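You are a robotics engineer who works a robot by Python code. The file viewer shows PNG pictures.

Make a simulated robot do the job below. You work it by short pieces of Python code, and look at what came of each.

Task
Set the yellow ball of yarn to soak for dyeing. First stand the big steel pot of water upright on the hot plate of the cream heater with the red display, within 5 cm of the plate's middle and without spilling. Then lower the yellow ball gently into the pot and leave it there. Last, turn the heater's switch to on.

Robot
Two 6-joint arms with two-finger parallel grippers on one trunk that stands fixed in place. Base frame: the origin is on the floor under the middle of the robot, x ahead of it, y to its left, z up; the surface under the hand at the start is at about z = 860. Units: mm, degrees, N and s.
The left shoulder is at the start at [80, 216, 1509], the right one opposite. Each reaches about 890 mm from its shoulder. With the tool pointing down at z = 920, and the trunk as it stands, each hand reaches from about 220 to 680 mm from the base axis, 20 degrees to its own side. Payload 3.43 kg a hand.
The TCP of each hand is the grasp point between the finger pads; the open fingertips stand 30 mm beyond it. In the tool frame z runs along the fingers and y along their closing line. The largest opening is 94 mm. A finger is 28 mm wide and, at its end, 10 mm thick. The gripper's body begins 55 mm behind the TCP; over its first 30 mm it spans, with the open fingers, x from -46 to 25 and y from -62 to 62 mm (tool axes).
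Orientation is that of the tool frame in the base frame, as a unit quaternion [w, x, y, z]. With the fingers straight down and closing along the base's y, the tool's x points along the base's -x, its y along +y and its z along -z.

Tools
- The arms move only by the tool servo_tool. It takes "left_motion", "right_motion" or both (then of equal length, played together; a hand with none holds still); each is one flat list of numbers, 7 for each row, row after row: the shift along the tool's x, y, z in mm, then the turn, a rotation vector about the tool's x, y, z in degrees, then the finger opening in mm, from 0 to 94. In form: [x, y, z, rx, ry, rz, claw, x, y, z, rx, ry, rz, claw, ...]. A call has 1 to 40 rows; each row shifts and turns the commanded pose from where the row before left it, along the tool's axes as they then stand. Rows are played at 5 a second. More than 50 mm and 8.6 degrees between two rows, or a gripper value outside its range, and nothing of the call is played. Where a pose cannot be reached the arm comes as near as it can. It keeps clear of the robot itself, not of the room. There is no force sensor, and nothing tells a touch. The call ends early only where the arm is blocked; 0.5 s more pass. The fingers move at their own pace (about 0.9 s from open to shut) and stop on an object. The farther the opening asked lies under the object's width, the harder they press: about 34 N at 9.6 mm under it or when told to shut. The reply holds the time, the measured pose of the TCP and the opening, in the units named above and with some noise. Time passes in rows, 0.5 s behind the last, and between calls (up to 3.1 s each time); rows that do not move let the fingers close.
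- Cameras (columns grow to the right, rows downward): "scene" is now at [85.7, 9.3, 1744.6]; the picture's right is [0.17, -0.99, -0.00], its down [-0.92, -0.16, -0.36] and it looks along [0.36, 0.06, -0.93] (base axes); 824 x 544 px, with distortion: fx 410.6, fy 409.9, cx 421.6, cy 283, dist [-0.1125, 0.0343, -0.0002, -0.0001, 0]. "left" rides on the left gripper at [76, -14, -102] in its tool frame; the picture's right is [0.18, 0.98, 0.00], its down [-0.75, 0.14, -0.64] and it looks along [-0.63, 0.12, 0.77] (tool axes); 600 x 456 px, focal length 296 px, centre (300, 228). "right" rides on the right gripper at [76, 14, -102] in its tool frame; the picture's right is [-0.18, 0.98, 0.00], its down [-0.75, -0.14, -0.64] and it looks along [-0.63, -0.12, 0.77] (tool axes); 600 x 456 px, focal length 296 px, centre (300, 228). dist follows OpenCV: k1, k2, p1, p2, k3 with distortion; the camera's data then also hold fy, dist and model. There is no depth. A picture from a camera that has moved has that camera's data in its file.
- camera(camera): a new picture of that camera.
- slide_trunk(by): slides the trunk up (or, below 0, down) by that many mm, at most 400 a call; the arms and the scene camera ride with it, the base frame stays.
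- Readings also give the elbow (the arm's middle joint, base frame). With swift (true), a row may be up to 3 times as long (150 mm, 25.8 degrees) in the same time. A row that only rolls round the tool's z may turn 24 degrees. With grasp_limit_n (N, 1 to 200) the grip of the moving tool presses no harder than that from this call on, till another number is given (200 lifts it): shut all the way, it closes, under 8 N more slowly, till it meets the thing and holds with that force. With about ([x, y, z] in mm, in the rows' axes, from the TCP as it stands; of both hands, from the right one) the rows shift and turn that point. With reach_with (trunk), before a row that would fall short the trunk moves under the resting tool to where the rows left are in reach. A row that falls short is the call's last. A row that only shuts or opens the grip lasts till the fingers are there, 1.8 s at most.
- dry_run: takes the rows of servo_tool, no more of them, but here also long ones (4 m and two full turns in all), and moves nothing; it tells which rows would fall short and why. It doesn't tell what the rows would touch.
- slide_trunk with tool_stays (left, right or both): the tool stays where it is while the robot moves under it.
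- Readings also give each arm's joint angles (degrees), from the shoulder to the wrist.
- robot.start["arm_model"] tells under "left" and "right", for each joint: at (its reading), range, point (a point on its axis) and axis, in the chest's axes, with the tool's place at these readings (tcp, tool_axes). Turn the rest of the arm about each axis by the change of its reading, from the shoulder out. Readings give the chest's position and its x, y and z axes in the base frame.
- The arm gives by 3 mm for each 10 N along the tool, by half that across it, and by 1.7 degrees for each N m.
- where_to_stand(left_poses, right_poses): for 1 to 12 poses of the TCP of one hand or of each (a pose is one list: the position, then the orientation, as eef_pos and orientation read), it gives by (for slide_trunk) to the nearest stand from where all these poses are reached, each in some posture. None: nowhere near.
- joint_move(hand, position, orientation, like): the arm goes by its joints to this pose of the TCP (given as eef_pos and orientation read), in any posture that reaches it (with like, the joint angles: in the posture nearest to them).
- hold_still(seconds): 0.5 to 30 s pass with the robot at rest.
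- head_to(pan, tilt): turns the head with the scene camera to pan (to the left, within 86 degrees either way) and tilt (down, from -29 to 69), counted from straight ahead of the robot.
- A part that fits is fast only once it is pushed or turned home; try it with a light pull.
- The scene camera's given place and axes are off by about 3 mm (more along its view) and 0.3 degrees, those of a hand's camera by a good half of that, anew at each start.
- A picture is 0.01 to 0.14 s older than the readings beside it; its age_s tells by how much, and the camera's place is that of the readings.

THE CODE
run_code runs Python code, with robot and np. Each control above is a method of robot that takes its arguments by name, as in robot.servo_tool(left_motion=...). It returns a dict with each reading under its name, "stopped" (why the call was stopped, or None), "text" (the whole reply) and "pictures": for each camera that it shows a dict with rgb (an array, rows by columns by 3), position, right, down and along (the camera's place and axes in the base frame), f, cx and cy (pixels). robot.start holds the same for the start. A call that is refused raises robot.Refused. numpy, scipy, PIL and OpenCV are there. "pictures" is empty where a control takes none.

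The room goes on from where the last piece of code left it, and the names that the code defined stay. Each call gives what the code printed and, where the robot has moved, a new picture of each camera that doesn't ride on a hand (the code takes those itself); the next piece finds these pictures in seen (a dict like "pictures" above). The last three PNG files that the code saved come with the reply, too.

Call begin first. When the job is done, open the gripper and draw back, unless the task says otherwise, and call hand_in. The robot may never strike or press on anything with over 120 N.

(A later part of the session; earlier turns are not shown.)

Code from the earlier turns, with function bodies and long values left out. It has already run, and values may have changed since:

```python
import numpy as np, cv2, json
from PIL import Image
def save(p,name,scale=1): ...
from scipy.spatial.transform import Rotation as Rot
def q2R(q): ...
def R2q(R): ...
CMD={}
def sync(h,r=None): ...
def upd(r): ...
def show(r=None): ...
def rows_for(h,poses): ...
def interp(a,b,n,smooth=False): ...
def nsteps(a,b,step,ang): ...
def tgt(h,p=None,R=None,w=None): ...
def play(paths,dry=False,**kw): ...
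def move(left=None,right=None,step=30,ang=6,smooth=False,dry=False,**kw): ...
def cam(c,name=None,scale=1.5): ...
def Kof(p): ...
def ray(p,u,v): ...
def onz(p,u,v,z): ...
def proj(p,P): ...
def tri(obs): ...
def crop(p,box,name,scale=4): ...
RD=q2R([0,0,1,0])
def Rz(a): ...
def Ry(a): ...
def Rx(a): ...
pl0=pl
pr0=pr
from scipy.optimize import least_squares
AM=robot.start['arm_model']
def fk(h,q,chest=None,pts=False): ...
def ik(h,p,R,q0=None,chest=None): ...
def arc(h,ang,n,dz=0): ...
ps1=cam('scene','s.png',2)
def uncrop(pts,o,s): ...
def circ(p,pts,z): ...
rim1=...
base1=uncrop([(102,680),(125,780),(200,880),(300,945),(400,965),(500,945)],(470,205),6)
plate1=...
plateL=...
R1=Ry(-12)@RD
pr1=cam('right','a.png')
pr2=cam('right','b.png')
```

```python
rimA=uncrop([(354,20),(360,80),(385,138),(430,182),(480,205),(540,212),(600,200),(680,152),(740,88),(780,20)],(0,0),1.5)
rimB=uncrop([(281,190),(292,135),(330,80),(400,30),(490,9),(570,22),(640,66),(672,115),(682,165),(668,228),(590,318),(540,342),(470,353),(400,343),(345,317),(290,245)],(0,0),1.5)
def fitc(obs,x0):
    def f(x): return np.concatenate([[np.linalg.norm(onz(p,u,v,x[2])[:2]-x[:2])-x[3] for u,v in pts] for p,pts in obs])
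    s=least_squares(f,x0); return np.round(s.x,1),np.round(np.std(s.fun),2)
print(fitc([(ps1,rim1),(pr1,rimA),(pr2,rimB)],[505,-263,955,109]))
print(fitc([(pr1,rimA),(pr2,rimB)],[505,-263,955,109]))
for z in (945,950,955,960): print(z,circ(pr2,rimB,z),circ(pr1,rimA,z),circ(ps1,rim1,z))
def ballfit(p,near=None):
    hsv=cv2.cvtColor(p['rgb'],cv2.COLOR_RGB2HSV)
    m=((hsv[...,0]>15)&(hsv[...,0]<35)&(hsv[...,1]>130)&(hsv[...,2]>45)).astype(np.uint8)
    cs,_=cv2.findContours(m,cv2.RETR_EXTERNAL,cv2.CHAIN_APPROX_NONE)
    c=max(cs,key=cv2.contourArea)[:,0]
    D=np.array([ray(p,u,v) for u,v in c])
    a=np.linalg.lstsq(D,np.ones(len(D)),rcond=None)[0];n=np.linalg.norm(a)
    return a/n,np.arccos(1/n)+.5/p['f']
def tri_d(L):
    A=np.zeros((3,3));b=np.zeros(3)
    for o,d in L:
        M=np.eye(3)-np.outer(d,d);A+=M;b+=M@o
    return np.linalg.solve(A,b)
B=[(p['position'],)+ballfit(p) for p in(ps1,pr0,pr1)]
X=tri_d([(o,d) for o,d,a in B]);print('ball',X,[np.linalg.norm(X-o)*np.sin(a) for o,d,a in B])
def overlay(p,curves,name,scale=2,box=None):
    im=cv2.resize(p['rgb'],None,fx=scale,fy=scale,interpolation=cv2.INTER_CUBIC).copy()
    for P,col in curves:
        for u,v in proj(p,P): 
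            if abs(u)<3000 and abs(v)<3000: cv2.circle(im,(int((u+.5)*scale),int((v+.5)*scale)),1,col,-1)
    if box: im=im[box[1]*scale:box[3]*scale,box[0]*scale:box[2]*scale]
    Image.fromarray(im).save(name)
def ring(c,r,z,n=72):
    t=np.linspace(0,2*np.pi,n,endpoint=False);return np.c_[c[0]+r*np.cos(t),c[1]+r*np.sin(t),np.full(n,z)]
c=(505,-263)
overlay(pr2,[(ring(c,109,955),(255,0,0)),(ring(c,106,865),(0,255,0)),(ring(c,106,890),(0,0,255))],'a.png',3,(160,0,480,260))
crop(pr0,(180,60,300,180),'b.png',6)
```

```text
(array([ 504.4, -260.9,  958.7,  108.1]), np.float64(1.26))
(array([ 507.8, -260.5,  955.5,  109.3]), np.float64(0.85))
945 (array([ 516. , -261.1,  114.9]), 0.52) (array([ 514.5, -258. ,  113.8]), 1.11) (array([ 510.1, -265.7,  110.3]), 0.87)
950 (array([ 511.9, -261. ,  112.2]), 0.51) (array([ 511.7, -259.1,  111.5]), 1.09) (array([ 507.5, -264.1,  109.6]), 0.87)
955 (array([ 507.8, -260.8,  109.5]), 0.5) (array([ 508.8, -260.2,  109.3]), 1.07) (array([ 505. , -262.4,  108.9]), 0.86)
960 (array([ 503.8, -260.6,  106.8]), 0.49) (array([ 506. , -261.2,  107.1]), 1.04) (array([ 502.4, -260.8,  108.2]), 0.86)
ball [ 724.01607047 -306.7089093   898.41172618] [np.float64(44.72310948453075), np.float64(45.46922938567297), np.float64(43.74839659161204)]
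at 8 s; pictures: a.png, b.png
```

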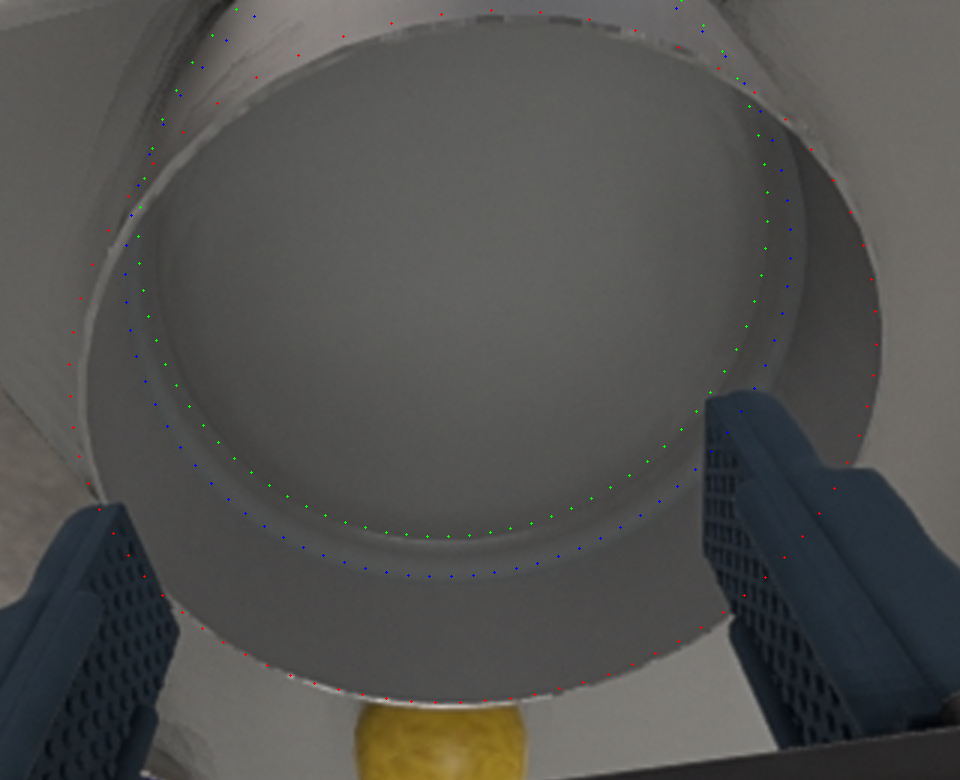

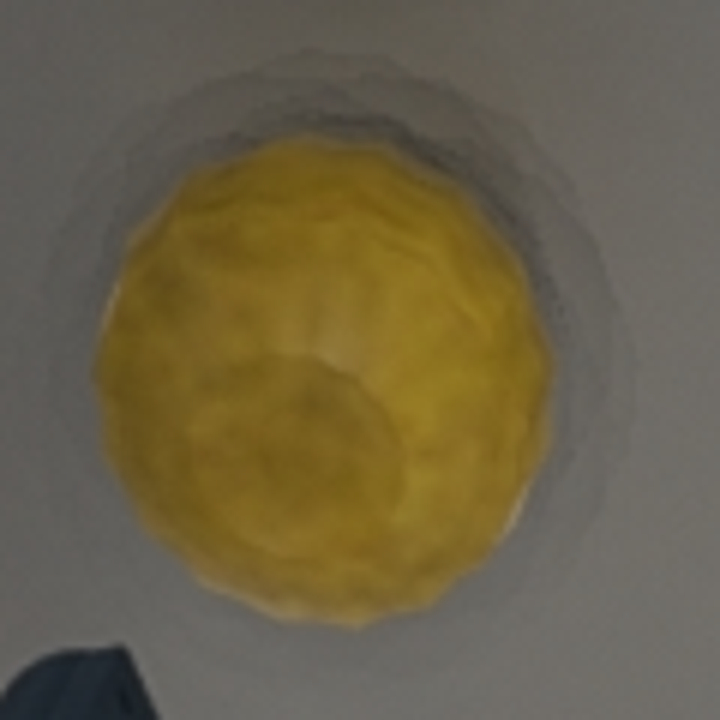

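```python
C0=np.array([507.,-261.]);C1=np.array([661.,281.]);RW=107.5
def grip(h,c,a,z,tilt,r=RW):
    s=1 if h=='left' else -1
    p=np.r_[c,z]+Rz(a)@np.array([0,s*r,0])
    return p,Rz(a)@Ry(-tilt)@RD
def aik(h,p,R,cz):
    # analytic, elbow-down, wrist pitch negative
    m=AM[h];sh=np.array([79.5,215.6 if h=='left' else -215.6,cz])
    W=p-R[:,2]*205.0-sh
    L1=364.2;L2=319.7
    d=np.linalg.norm(W)
    if d>L1+L2-1: return None
    hor=np.hypot(W[0],W[1]);az=np.arctan2(W[1],W[0])
    el=np.arctan2(W[2],hor);A=np.arccos((L1**2+d*d-L2**2)/(2*L1*d))
    e=np.array([np.cos(az)*np.cos(el-A),np.sin(az)*np.cos(el-A),np.sin(el-A)])*L1
    return d,sh+e,sh+W
res=[]
for cz in (1508,1450,1400,1350):
  for tilt in (10,20,30,40):
    for a0,a1 in ((0,0),(0,-15),(0,-30),(-15,-15),(15,-15)):
        worst=0;mx6=0;mx4=0;mn4=999;mx5=0
        for h in('left','right'):
            q=None
            for s,z in((0,940),(0,1060),(.5,1060),(1,1060),(1,1027)):
                p,R=grip(h,C0+(C1-C0)*s,a0+(a1-a0)*s,z,tilt)
                q,e=ik(h,p,R,[0,30,0,80,0,-90,0] if q is None else q,chest=[0,0,cz])
                worst=max(worst,e);mx6=max(mx6,-q[5]);mx4=max(mx4,q[3]);mn4=min(mn4,q[3]);mx5=max(mx5,abs(q[4]))
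        if worst<1: print(cz,tilt,a0,a1,'wrist',mx6,'elbow',mn4,mx4,'roll',mx5)
```

```text
1508 40 0 0 wrist 77.8 elbow 28.5 112.2 roll 35.9
1508 40 0 -15 wrist 77.8 elbow 12.5 112.2 roll 43.1
1508 40 -15 -15 wrist 76.8 elbow 12.5 118.1 roll 43.1
1508 40 15 -15 wrist 87.6 elbow 12.5 104.7 roll 43.1
1450 20 0 0 wrist 106.1 elbow 19.5 113.6 roll 14.5
1450 20 0 -15 wrist 106.1 elbow 29.0 113.6 roll 16.9
1450 20 0 -30 wrist 106.1 elbow 23.3 113.6 roll 19.6
1450 20 -15 -15 wrist 106.4 elbow 29.0 119.6 roll 16.9
1450 20 15 -15 wrist 106.4 elbow 29.0 106.8 roll 18.7
1450 30 0 0 wrist 95.7 elbow 40.1 117.6 roll 22.9
1450 30 0 -15 wrist 95.7 elbow 39.2 117.6 roll 26.1
1450 30 0 -30 wrist 96.0 elbow 27.4 117.6 roll 29.8
1450 30 -15 -15 wrist 96.0 elbow 39.2 123.7 roll 26.1
1450 30 15 -15 wrist 100.4 elbow 39.2 110.3 roll 28.1
1450 40 0 0 wrist 86.1 elbow 48.0 119.9 roll 32.6
1450 40 0 -15 wrist 86.1 elbow 43.3 119.9 roll 36.2
1450 40 0 -30 wrist 86.1 elbow 24.9 119.9 roll 40.7
1450 40 -15 -15 wrist 86.1 elbow 43.3 126.0 roll 36.2
1450 40 15 -15 wrist 95.2 elbow 43.3 112.2 roll 38.3
1400 20 0 0 wrist 114.7 elbow 37.7 117.9 roll 14.9
1400 20 0 -15 wrist 114.7 elbow 42.0 117.9 roll 16.4
1400 20 0 -30 wrist 114.7 elbow 39.1 117.9 roll 19.2
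1400 20 15 -15 wrist 114.5 elbow 42.0 111.1 roll 19.5
1400 30 0 0 wrist 104.6 elbow 50.2 122.4 roll 22.4
1400 30 0 -15 wrist 104.6 elbow 49.5 122.4 roll 25.2
1400 30 0 -30 wrist 104.6 elbow 41.8 122.4 roll 29.0
1400 30 -15 -15 wrist 104.3 elbow 49.5 128.7 roll 25.2
1400 30 15 -15 wrist 107.1 elbow 49.5 115.0 roll 29.0
1400 40 0 0 wrist 93.0 elbow 57.2 125.4 roll 31.1
1400 40 0 -15 wrist 93.0 elbow 53.4 125.4 roll 34.6
1400 40 0 -30 wrist 94.1 elbow 41.7 125.4 roll 39.2
1400 40 -15 -15 wrist 94.1 elbow 53.4 131.8 roll 34.6
1400 40 15 -15 wrist 101.4 elbow 53.4 117.5 roll 38.4
1350 30 0 0 wrist 113.5 elbow 56.6 126.1 roll 23.2
1350 30 0 -15 wrist 113.5 elbow 56.0 126.1 roll 25.0
1350 30 0 -30 wrist 113.5 elbow 49.5 126.1 roll 29.4
1350 30 -15 -15 wrist 114.1 elbow 56.0 132.6 roll 25.0
1350 30 15 -15 wrist 113.8 elbow 56.0 118.5 roll 30.3
1350 40 0 0 wrist 102.2 elbow 63.5 129.7 roll 30.6
1350 40 0 -15 wrist 102.2 elbow 60.2 129.7 roll 34.0
1350 40 0 -30 wrist 102.2 elbow 50.2 129.7 roll 39.3
1350 40 -15 -15 wrist 102.1 elbow 60.2 136.3 roll 34.0
1350 40 15 -15 wrist 107.2 elbow 60.2 121.5 roll 39.6
at 8 s; pictures: none, as the robot has not moved
```

```python
print(ik('left',[560,280,1110],Ry(-12)@RD),ik('left',[430,200,1020],Ry(-35)@RD))
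move(left=tgt('left',[580,400,1140],Rz(15)@Ry(-15)@RD))
move(left=tgt('left',[590,280,1110],Ry(-8)@RD))
pl1=cam('left','a.png',2)
move(left=tgt('left',[440,200,1050],Ry(-25)@RD))
pl2=cam('left','b.png',2); show()
```

```text
(array([   8.3,   18.8,    0. ,  102.4,    1.8, -109.3,   -7.5]), 0.0) (array([ -4. , -19.2,   0. , 121.9,  -2.5, -67.8,   4.2]), 0.0)
left at [578.9, 400.8, 1140.1] err [-1.1  0.8  0.1] 0.3 w 93.7
left at [589.0, 280.4, 1110.7] err [-1.   0.4  0.7] 0.2 w 93.7
left at [438.6, 198.9, 1051.5] err [-1.4 -1.1  1.5] 0.3 w 93.7
left [438.6, 198.9, 1051.5] [0.218, -0.002, 0.976, -0.001] w 93.7 j [-3.5, -11.1, 0.0, 124.2, -1.5, -88.2, 3.5] elb [48.8, 218.7, 1146.2]
right [438.7, -269.2, 1076.4] [0.105, 0.0, 0.994, -0.002] w 94.0 j [9.5, -1.1, 0.0, 122.2, 1.8, -109.1, -8.7] elb [111.9, -220.5, 1144.6]
t 13.1 stopped None chest [-0.5, -0.6, 1508.6]
at 13 s; pictures: scene, a.png, b.png
```

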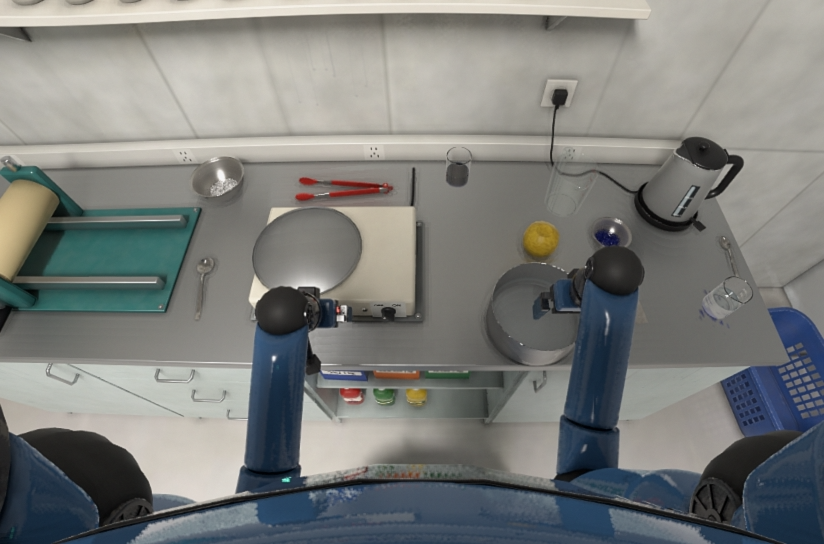

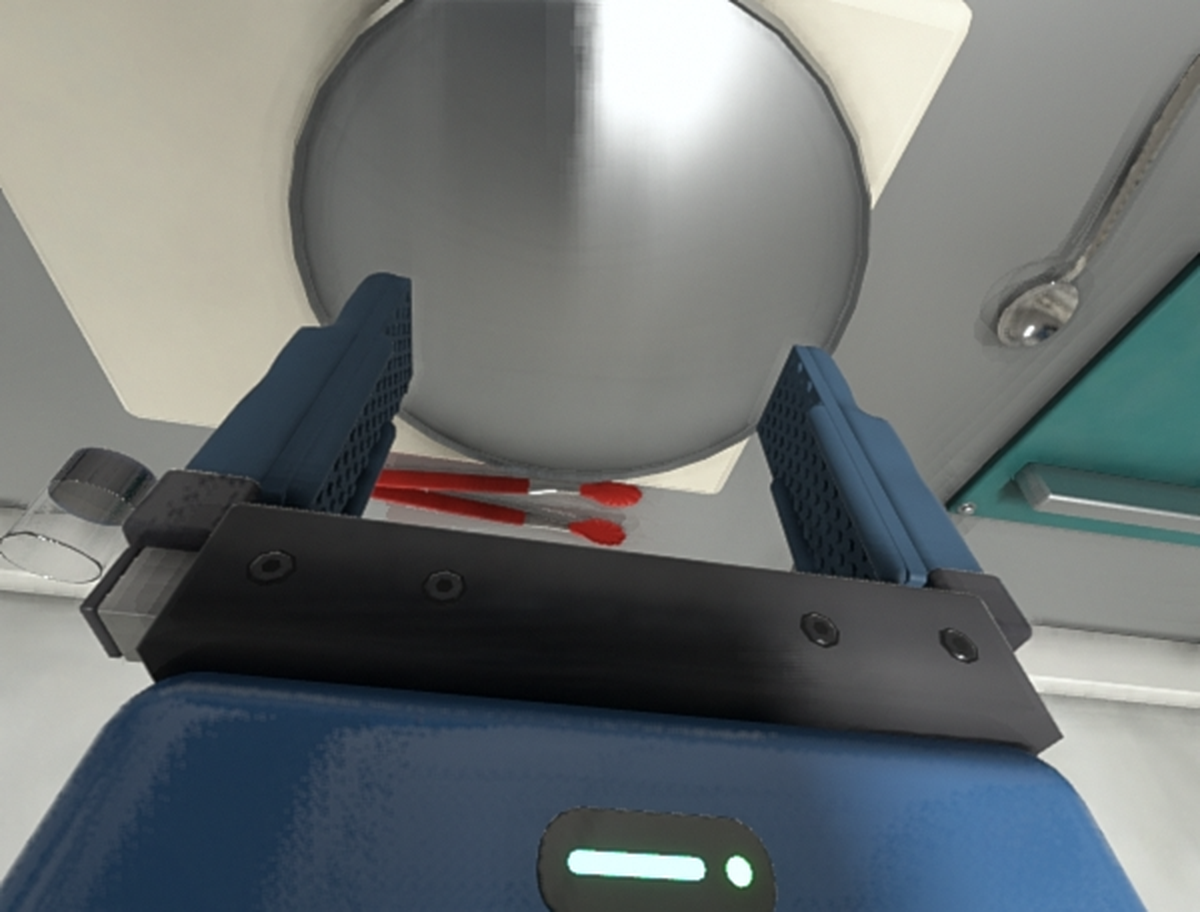

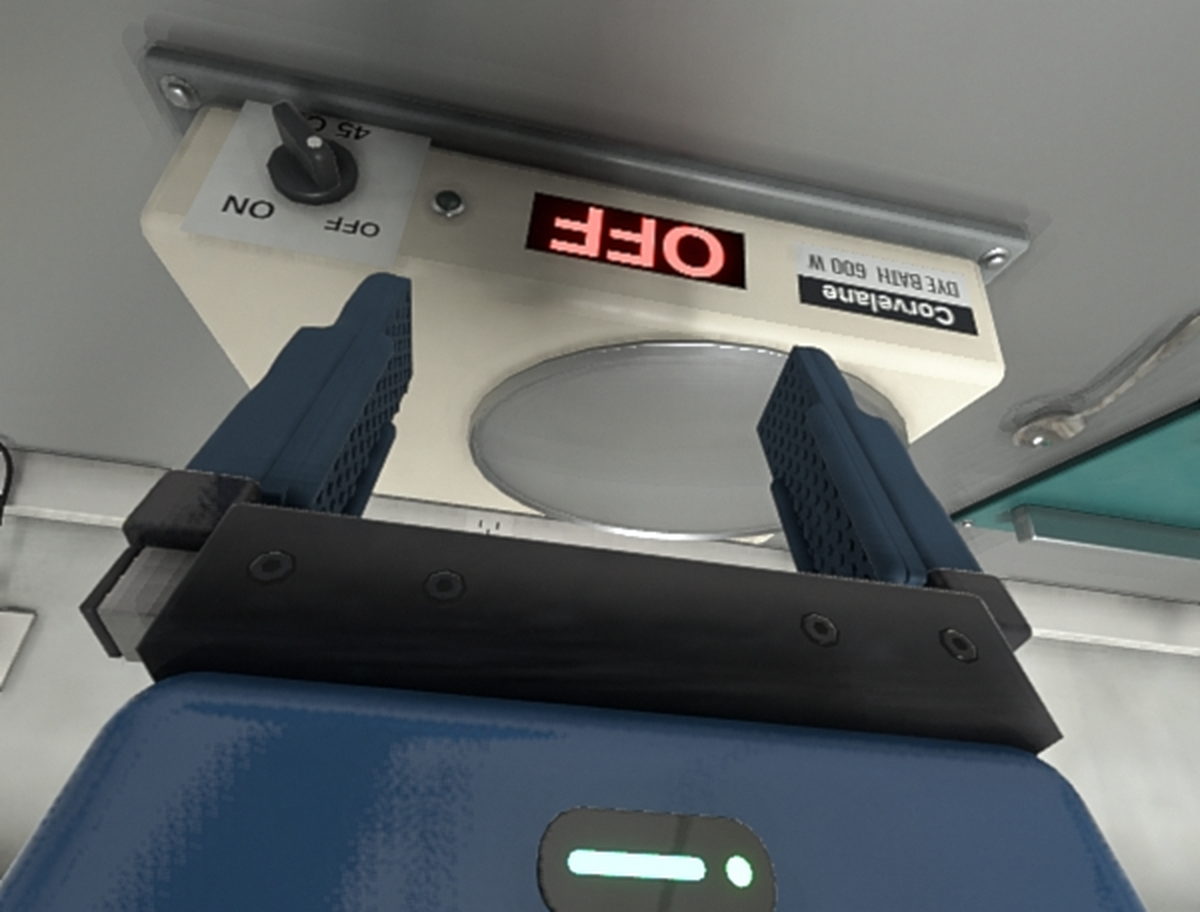

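```python
plA=uncrop([(402,2),(345,55),(303,130),(289,205),(297,275),(318,322),(400,418),(460,452),(530,470),(600,474),(680,462),(750,435),(835,350),(860,295),(871,220),(858,150),(822,75),(770,22)],(0,0),2)
plB=uncrop([(469,440),(480,405),(520,372),(590,348),(680,340),(770,345),(850,375),(900,420),(490,485),(540,515),(600,532),(680,541),(760,535)],(0,0),2)
print(fitc([(ps1,plate1),(pl0,plateL),(pl1,plA),(pl2,plB)],[661,281,947,133]))
print(fitc([(pl0,plateL),(pl1,plA),(pl2,plB)],[661,281,947,133]))
for z in(945,950,955,960): print(z,circ(pl1,plA,z),circ(pl2,plB,z),circ(pl0,plateL,z),circ(ps1,plate1,z))
print(ik('left',[440,60,1010],Ry(-30)@RD))
move(left=tgt('left',[440,50,1020],Ry(-30)@RD))
pl3=cam('left','a.png',2); show()
```

```text
(array([655.2, 277.1, 958.9, 131. ]), np.float64(3.59))
(array([657.1, 278.1, 958.4, 131.1]), np.float64(3.43))
945 (array([666.7, 279.1, 136.6]), 1.73) (array([685.2, 287.5, 146.9]), 3.37) (array([663.1, 285.3, 135. ]), 1.1) (array([661.4, 279.4, 134. ]), 1.38)
950 (array([663.4, 278.8, 133.9]), 1.69) (array([674.5, 284.4, 142.5]), 3.27) (array([661.5, 283. , 132.8]), 1.08) (array([657.9, 277.6, 133.2]), 1.37)
955 (array([660.1, 278.5, 131.2]), 1.66) (array([663.7, 281.3, 138.1]), 3.17) (array([659.9, 280.7, 130.6]), 1.07) (array([654.4, 275.9, 132.4]), 1.36)
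960 (array([656.9, 278.2, 128.6]), 1.63) (array([653. , 278.3, 133.7]), 3.07) (array([658.3, 278.4, 128.4]), 1.05) (array([650.9, 274.2, 131.6]), 1.35)
(array([-31. ,  -8.3,   0. , 112.6, -15.2, -78.4,  30.6]), 0.0)
left at [440.7, 48.7, 1020.5] err [ 0.7 -1.3  0.5] 0.2 w 93.7
left [440.7, 48.7, 1020.5] [0.26, 0.001, 0.966, 0.001] w 93.7 j [-33.1, -7.3, 0.0, 113.7, -16.2, -80.9, 31.9] elb [74.7, 220.5, 1145.5]
right [439.4, -269.2, 1076.1] [0.105, 0.0, 0.994, -0.002] w 94.0 j [9.5, -1.1, 0.0, 122.2, 1.8, -109.1, -8.7] elb [111.9, -220.5, 1144.6]
t 14.9 stopped None chest [-0.5, -0.4, 1507.9]
at 15 s; pictures: scene, a.png
```

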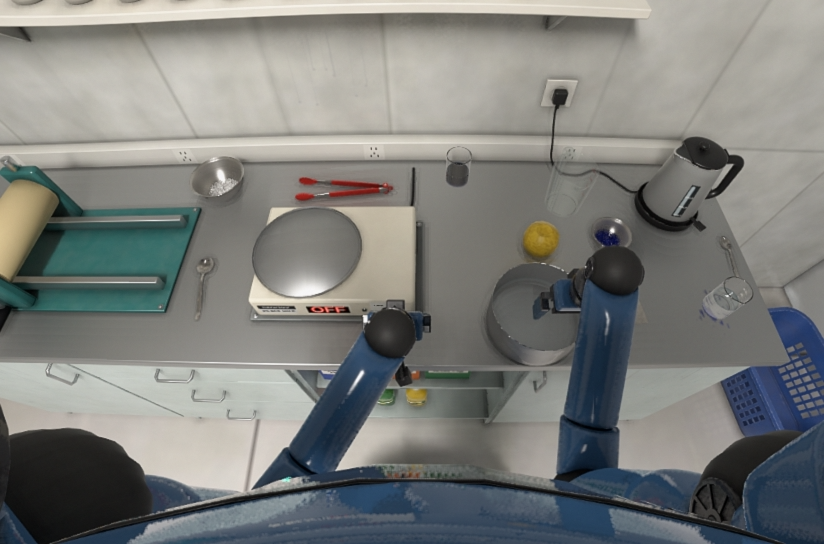

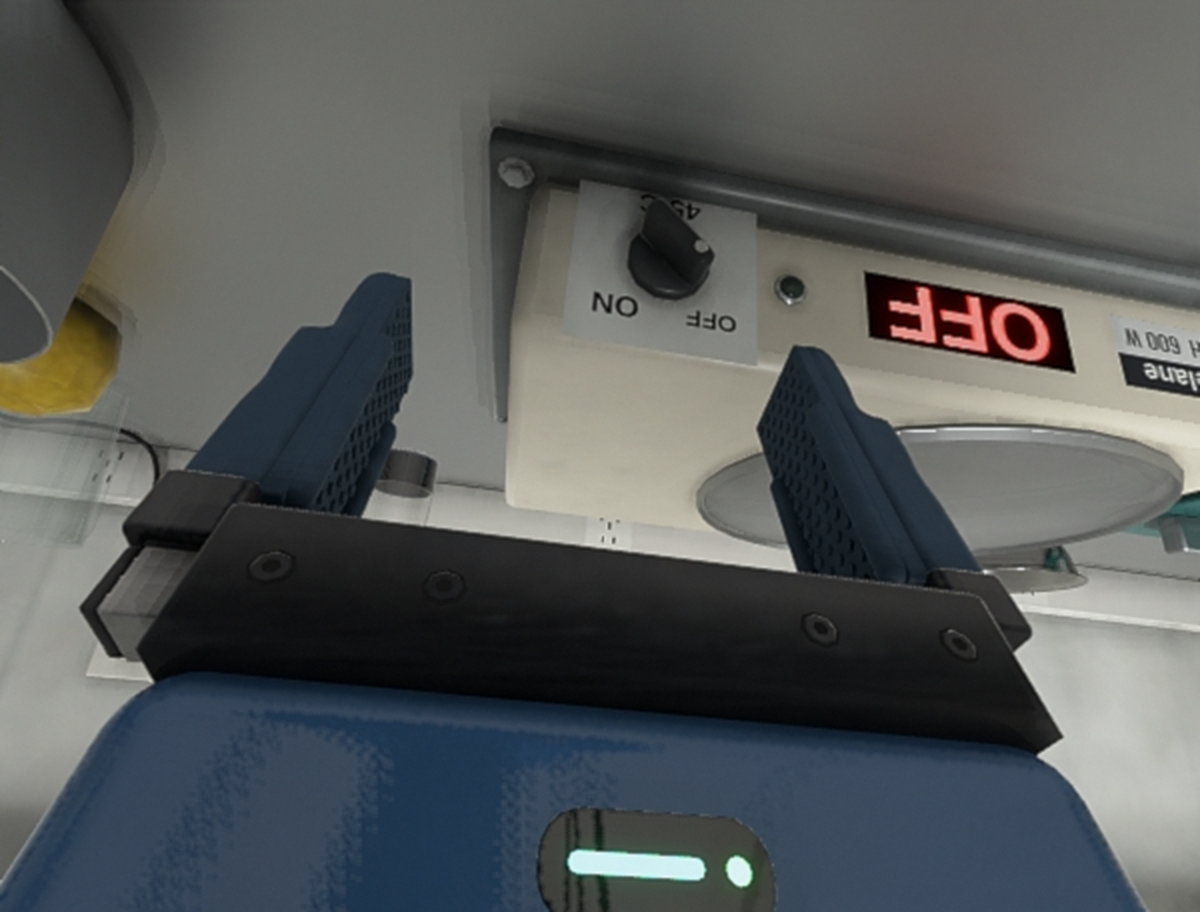

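```python
C1=np.array([657.,278.]);TILT=30
def both(c,z,w,r=RW,a=0): return {h:[*grip(h,c,a,z,TILT,r),w] for h in('left','right')}
T=both(C0,1030,46)
move(right=T['right'])
move(left=T['left'],dry=True)
r=move(left=T['left'])
r=upd(robot.slide_trunk(by=-75,tool_stays='both'));print(r['text'])
W=[both(C0,940,46),both(C0,1070,46),both((C0+C1)/2,1070,46),both(C1,1070,46),both(C1,1030,46)]
play({h:[w[h] for w in W] for h in('left','right')},dry=True)
pl4=cam('left','a.png',1.5);pr4=cam('right','b.png',1.5)
```

```text
right at [508.0, -367.6, 1030.3] err [1.  0.9 0.3] 0.3 w 45.6
every row is in reach
left at [507.4, -153.0, 1029.4] err [ 0.4  0.5 -0.6] 0.4 w 45.7
time: 20.3
left_eef_pos: [507.6, -153.4, 1029.1]
left_orientation: [0.261, 0.001, 0.965, 0.002]
left_width: 45.7
left_joint angles: [-48.8, 24.4, 0.0, 87.8, -22.3, -91.2, 44.1]
left_elbow: [200.5, 79.4, 1121.4]
right_eef_pos: [508.1, -367.5, 1031.9]
right_orientation: [0.259, 0.001, 0.966, 0.002]
right_width: 45.6
right_joint angles: [24.9, 4.9, 0.0, 116.1, 12.3, -93.2, -21.2]
right_elbow: [139.3, -243.4, 1077.0]
trunk travel left (down, up): [-765.0, 75.0]
chest position: [-0.3, 0.3, 1437.0]
chest axes: [[1.0, 0.0, -0.0002], [0.0, 1.0, 0.0001], [0.0002, -0.0001, 1.0]]
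head pan, tilt: [0.1, 60.0]
every row is in reach
at 20 s; pictures: scene, a.png, b.png
```

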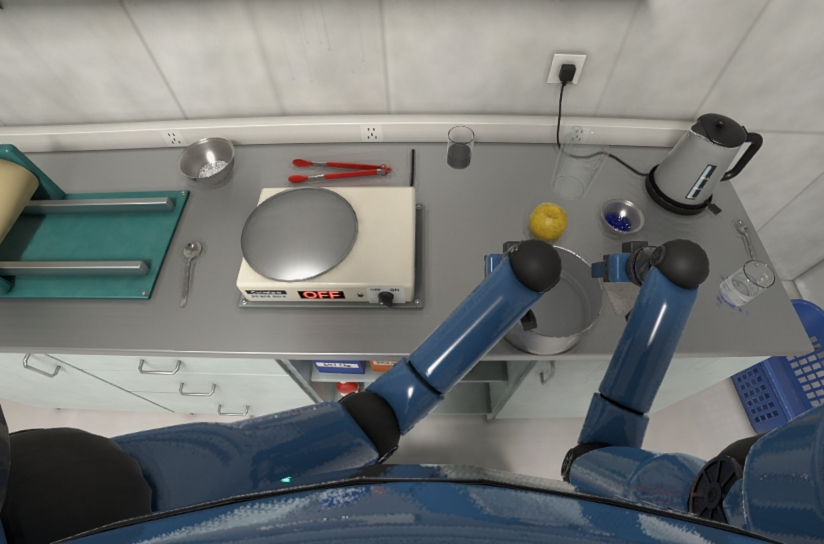

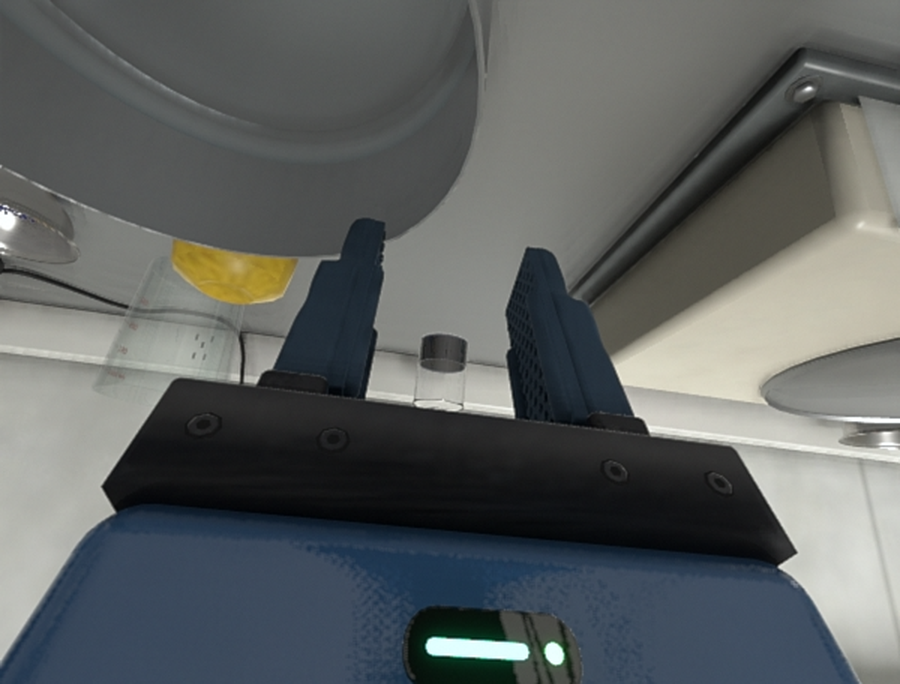

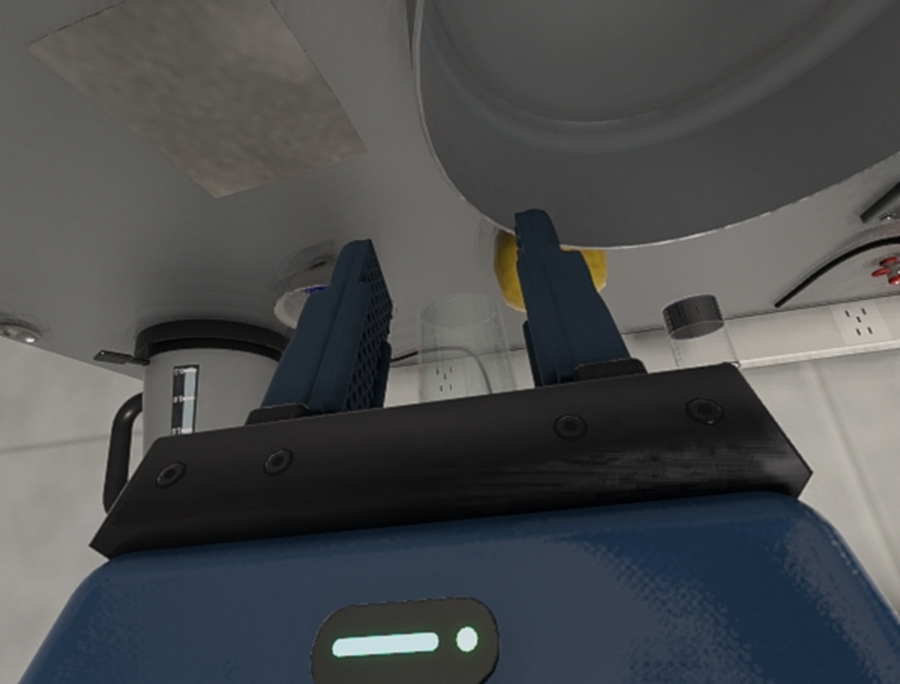

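```python
T=both(C0,995,46);move(**T,step=15)
pl5=cam('left');pr5=cam('right')
cur=[(ring(C0,109,956,120),(255,0,0)),(ring(C0,106.5,956,120),(0,255,0))]
overlay(pl5,cur,'a.png',3,(100,0,450,260));overlay(pr5,cur,'b.png',3,(150,0,500,260));show()
```

```text
left at [507.3, -153.1, 992.4] err [ 0.3  0.4 -2.6] 0.4 w 45.7
right at [508.5, -365.7, 996.7] err [1.5 2.8 1.7] 0.3 w 45.6
left [507.3, -153.1, 992.4] [0.261, 0.001, 0.965, 0.002] w 45.7 j [-48.8, 23.1, 0.0, 83.0, -22.4, -85.6, 46.4] elb [194.1, 83.1, 1115.8]
right [508.5, -365.7, 996.7] [0.259, 0.001, 0.966, 0.002] w 45.6 j [24.9, 2.8, 0.0, 111.8, 12.3, -87.2, -22.5] elb [128.8, -240.1, 1076.0]
t 21.4 stopped None chest [-0.4, 0.5, 1437.0]
at 21 s; pictures: scene, a.png, b.png
```

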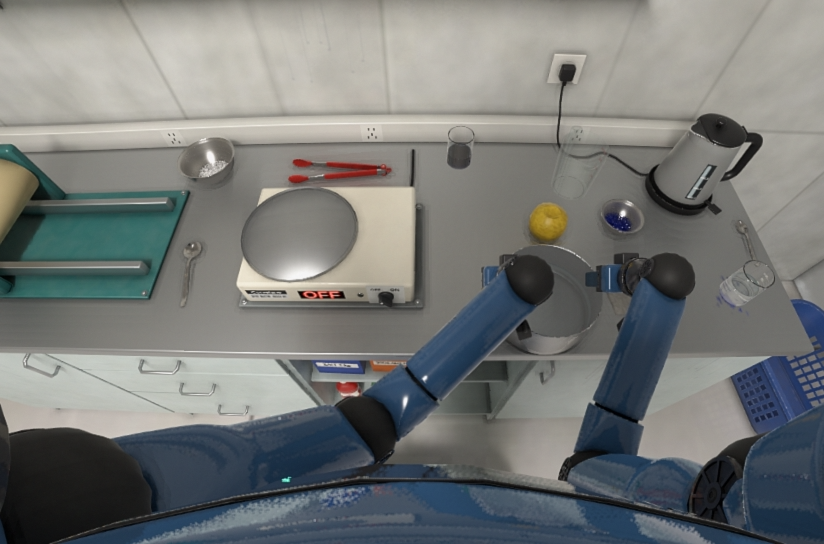

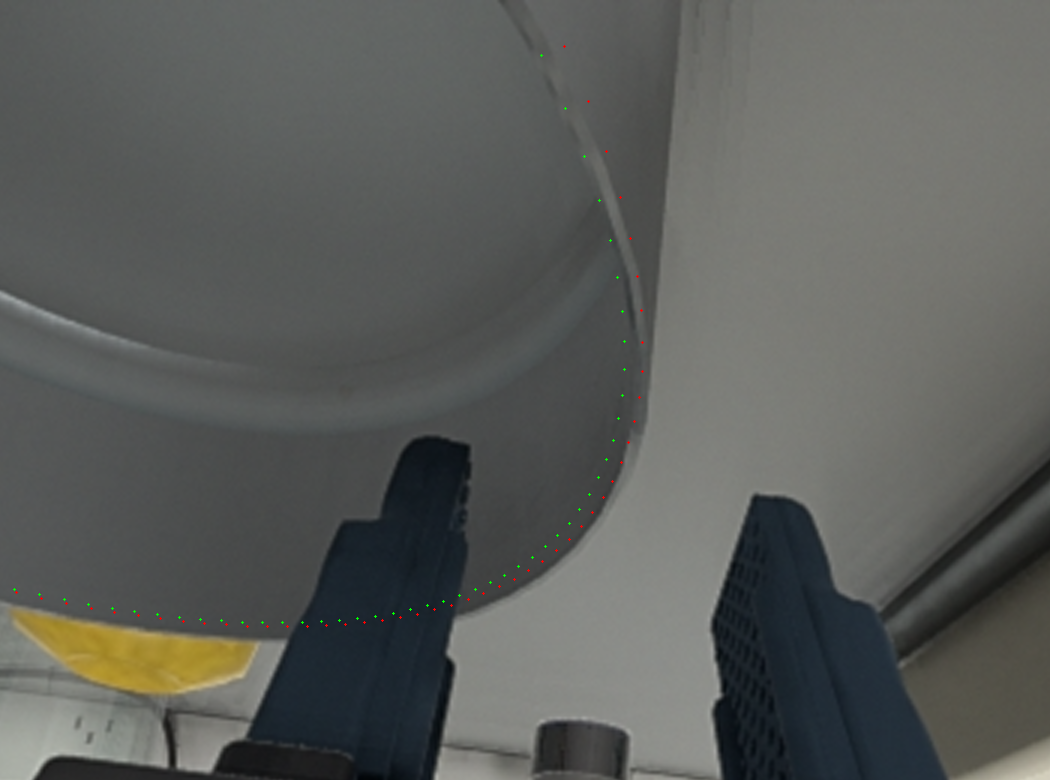

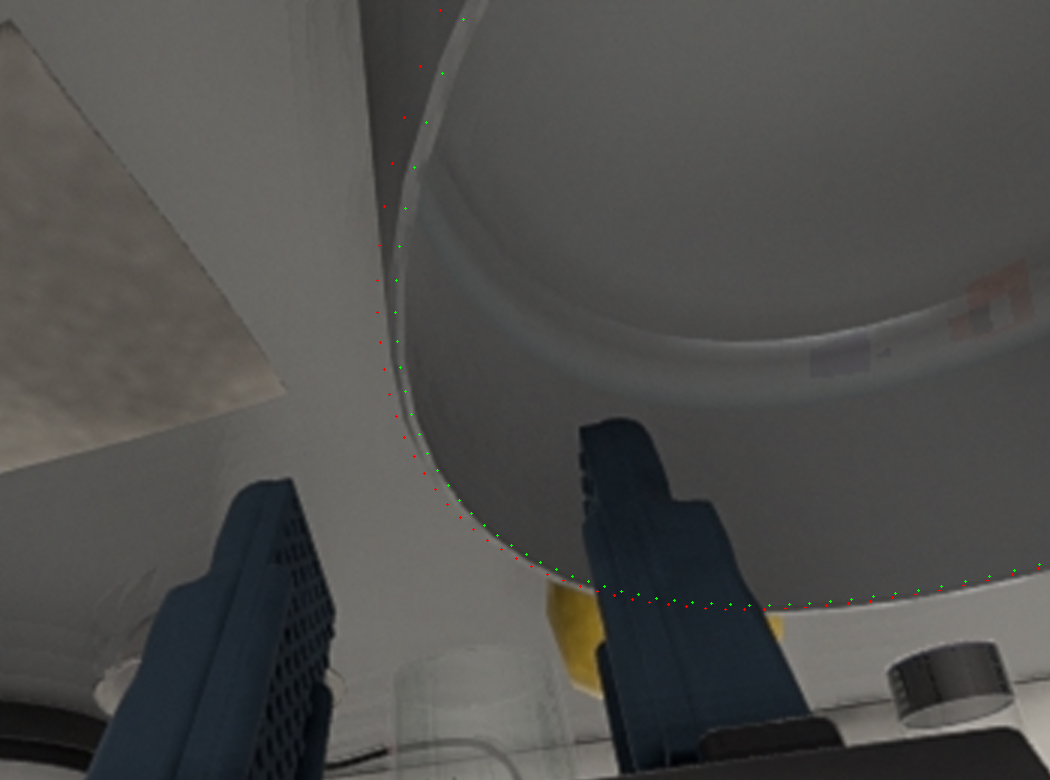

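```python
def measure(n=3):
    P={h:[] for h in('left','right')};Q={h:[] for h in P}
    for i in range(n):
        r=upd(robot.hold_still(seconds=0.5))
        for h in P: P[h].append(r[h+'_eef_pos']);Q[h].append(q2R(r[h+'_orientation']))
    return {h:(np.mean(P[h],0),Rot.from_matrix(np.array(Q[h])).mean().as_matrix()) for h in P}
def resync(hs=('left','right'),n=3):
    M=measure(n)
    for h in hs:
        print(h,'offset',np.round(M[h][0]-CMD[h][0],1));CMD[h][0]=M[h][0];CMD[h][1]=M[h][1]
resync()
C0=np.array([508.5,-260.]);RW=107.4
T=both(C0,975,46,RW);move(**T,step=10)
T=both(C0,940,46,RW);move(**T,step=8)
pl6=cam('left');pr6=cam('right')
cur=[(ring(C0,108.4,956,120),(255,0,0)),(ring(C0,106.4,956,120),(0,255,0))]
overlay(pl6,cur,'a.png',2);overlay(pr6,cur,'b.png',2);show()
```

```text
left offset [ 0.4  0.1 -2.3]
right offset [1.6 2.6 2. ]
left at [507.5, -152.9, 977.0] err [-1.  -0.3  2. ] 0.6 w 45.7
right at [508.3, -368.3, 974.8] err [-0.2 -0.9 -0.2] 0.4 w 45.6
left at [508.6, -152.7, 940.7] err [ 0.1 -0.1  0.7] 0.6 w 45.7
right at [508.3, -367.2, 938.3] err [-0.2  0.2 -1.7] 0.4 w 45.6
left [508.6, -152.7, 940.7] [0.255, 0.0, 0.967, -0.004] w 45.7 j [-48.4, 22.4, 0.0, 75.0, -22.1, -77.4, 49.5] elb [197.7, 86.6, 1112.7]
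right [508.3, -367.2, 938.3] [0.259, -0.001, 0.966, -0.003] w 45.6 j [24.9, 0.9, 0.0, 103.4, 12.2, -76.8, -24.9] elb [120.6, -231.7, 1075.6]
t 25.3 stopped None chest [-0.2, 0.3, 1437.0]
at 25 s; pictures: scene, a.png, b.png
```

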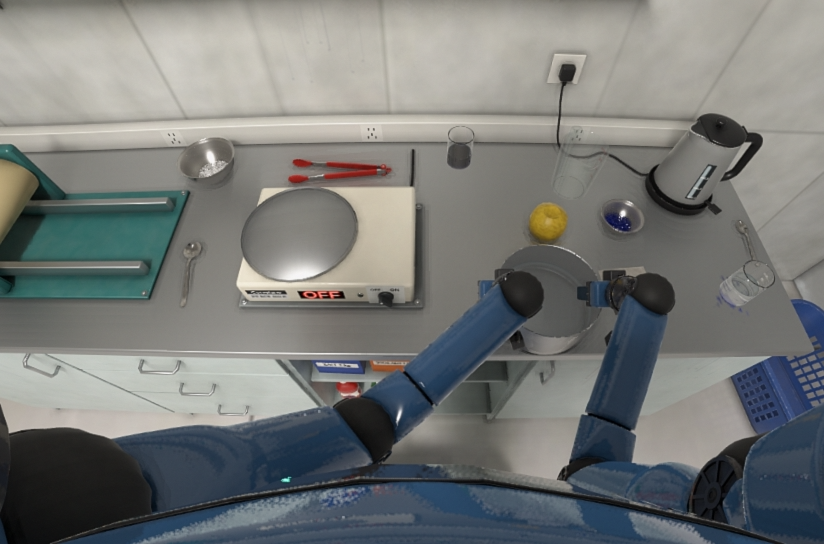

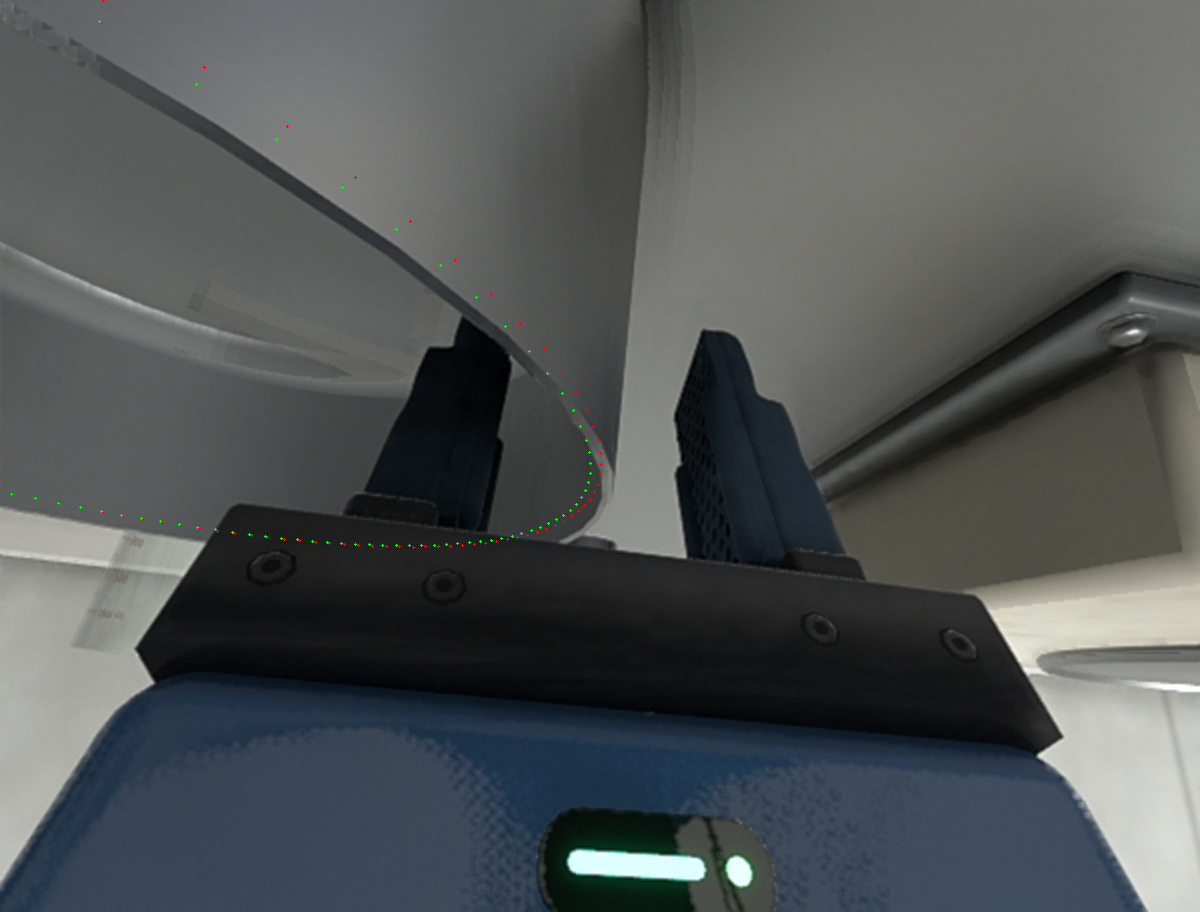

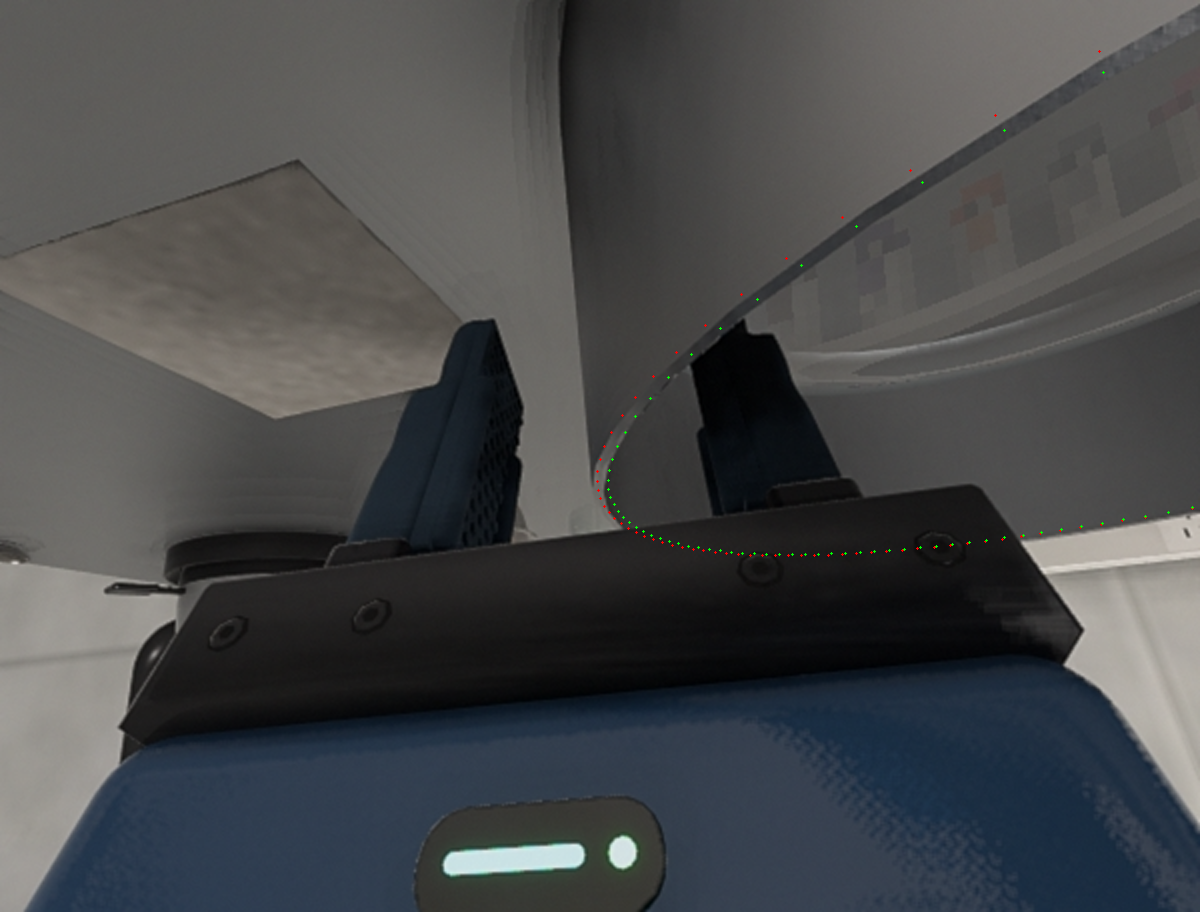

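```python
move(left=tgt('left',CMD['left'][0]+[0,.7,0],w=14),right=tgt('right',CMD['right'][0]+[0,0,1],w=14))
M0=measure(2);print({h:np.round(M0[h][0],1) for h in M0})
play({h:[tgt(h,w=w) for w in(10,6,3,0,0,0)] for h in('left','right')})
M1=measure(2);print({h:np.round(M1[h][0],1) for h in M1});show()
pl7=cam('left','a.png');pr7=cam('right','b.png')
```

```text
left at [506.8, -151.2, 942.5] err [-1.7  0.7  2.5] 0.6 w 13.6
right at [510.4, -369.2, 939.7] err [ 1.9 -1.8 -1.3] 0.4 w 13.4
{'left': array([ 506.8, -151.3,  942.4]), 'right': array([ 510.4, -369.2,  939.6])}
left at [507.4, -154.4, 940.4] err [-1.1 -2.5  0.4] 0.7 w 8.1
right at [509.3, -366.4, 939.6] err [ 0.8  1.  -1.4] 0.7 w 7.2
{'left': array([ 507.4, -154.4,  940.4]), 'right': array([ 509.3, -366.4,  939.6])}
left [507.4, -154.4, 940.4] [0.256, -0.005, 0.967, 0.0] w 8.1 j [-48.6, 22.7, 0.0, 74.6, -22.4, -77.8, 50.1] elb [195.4, 85.8, 1114.4]
right [509.3, -366.4, 939.6] [0.256, 0.004, 0.967, -0.003] w 7.2 j [24.5, 0.9, 0.0, 103.5, 11.8, -77.1, -23.9] elb [120.8, -230.9, 1071.6]
t 30.9 stopped None chest [-0.2, 0.6, 1434.9]
at 31 s; pictures: scene, a.png, b.png
```

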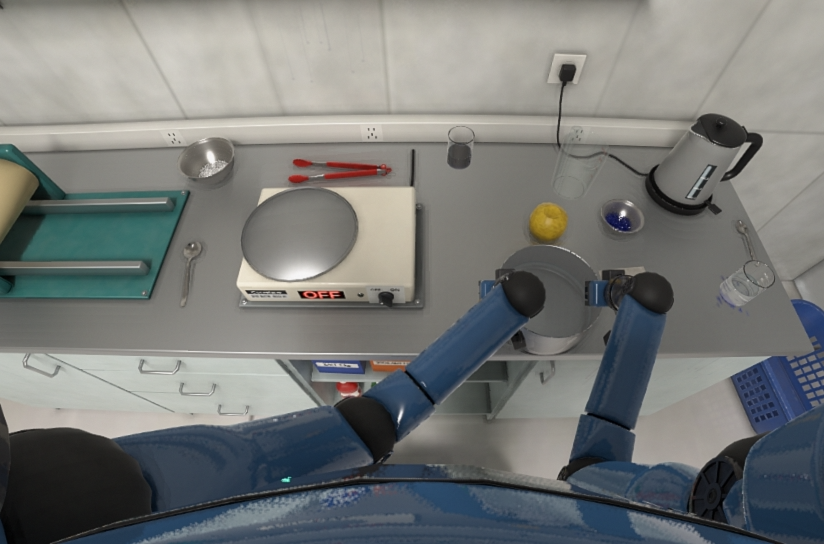

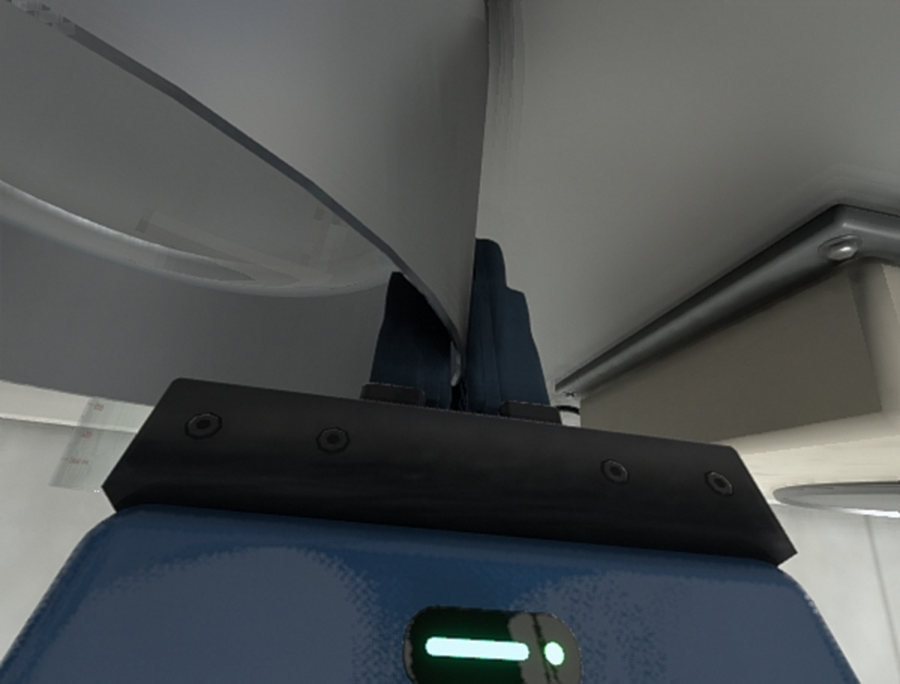

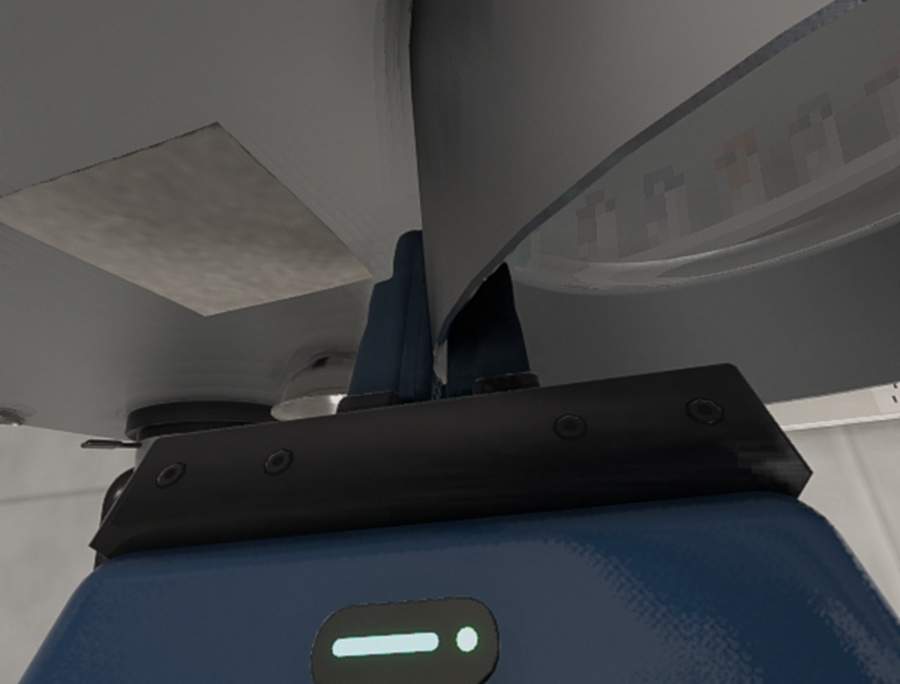

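```python
def shift(d,step=10,smooth=True,dl=(0,0,0),dr=(0,0,0)):
    return move(left=tgt('left',CMD['left'][0]+np.array(d)+dl),right=tgt('right',CMD['right'][0]+np.array(d)+dr),step=step,smooth=smooth)
shift([0,0,0],dl=[0,-3.2,0],dr=[0,3,0],step=2)
M2=measure(2);print({h:(np.round(M2[h][0],1),np.round(M2[h][0]-CMD[h][0],1)) for h in M2})
shift([0,0,20],step=4)
M3=measure(2);print({h:(np.round(M3[h][0],1),np.round(M3[h][0]-CMD[h][0],1)) for h in M3});show()
pl8=cam('left','a.png');pr8=cam('right','b.png')
```

```text
left at [507.4, -154.4, 940.4] err [-1.1  0.7  0.4] 0.7 w 8.0
right at [509.3, -366.4, 939.6] err [ 0.8 -2.  -1.4] 0.7 w 7.2
{'left': (array([ 507.4, -154.4,  940.4]), array([-1.1,  0.7,  0.4])), 'right': (array([ 509.3, -366.4,  939.6]), array([ 0.8, -2. , -1.4]))}
left at [508.1, -155.5, 956.4] err [-0.4 -0.4 -3.6] 0.6 w 8.1
right at [507.1, -366.5, 958.3] err [-1.4 -2.1 -2.7] 1.2 w 7.2
{'left': (array([ 508. , -155.6,  956.4]), array([-0.5, -0.5, -3.5])), 'right': (array([ 507. , -366.6,  958.2]), array([-1.5, -2.2, -2.8]))}
left [508.0, -155.6, 956.4] [0.254, 0.001, 0.967, -0.001] w 8.1 j [-48.6, 22.6, 0.0, 77.7, -22.0, -80.2, 48.5] elb [195.7, 88.2, 1116.6]
right [507.0, -366.6, 958.2] [0.254, 0.005, 0.967, -0.008] w 7.2 j [24.2, 1.0, 0.0, 107.0, 10.8, -80.3, -22.8] elb [118.6, -230.5, 1073.8]
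t 35.9 stopped None chest [3.4, -0.9, 1435.9]
at 36 s; pictures: scene, a.png, b.png
```

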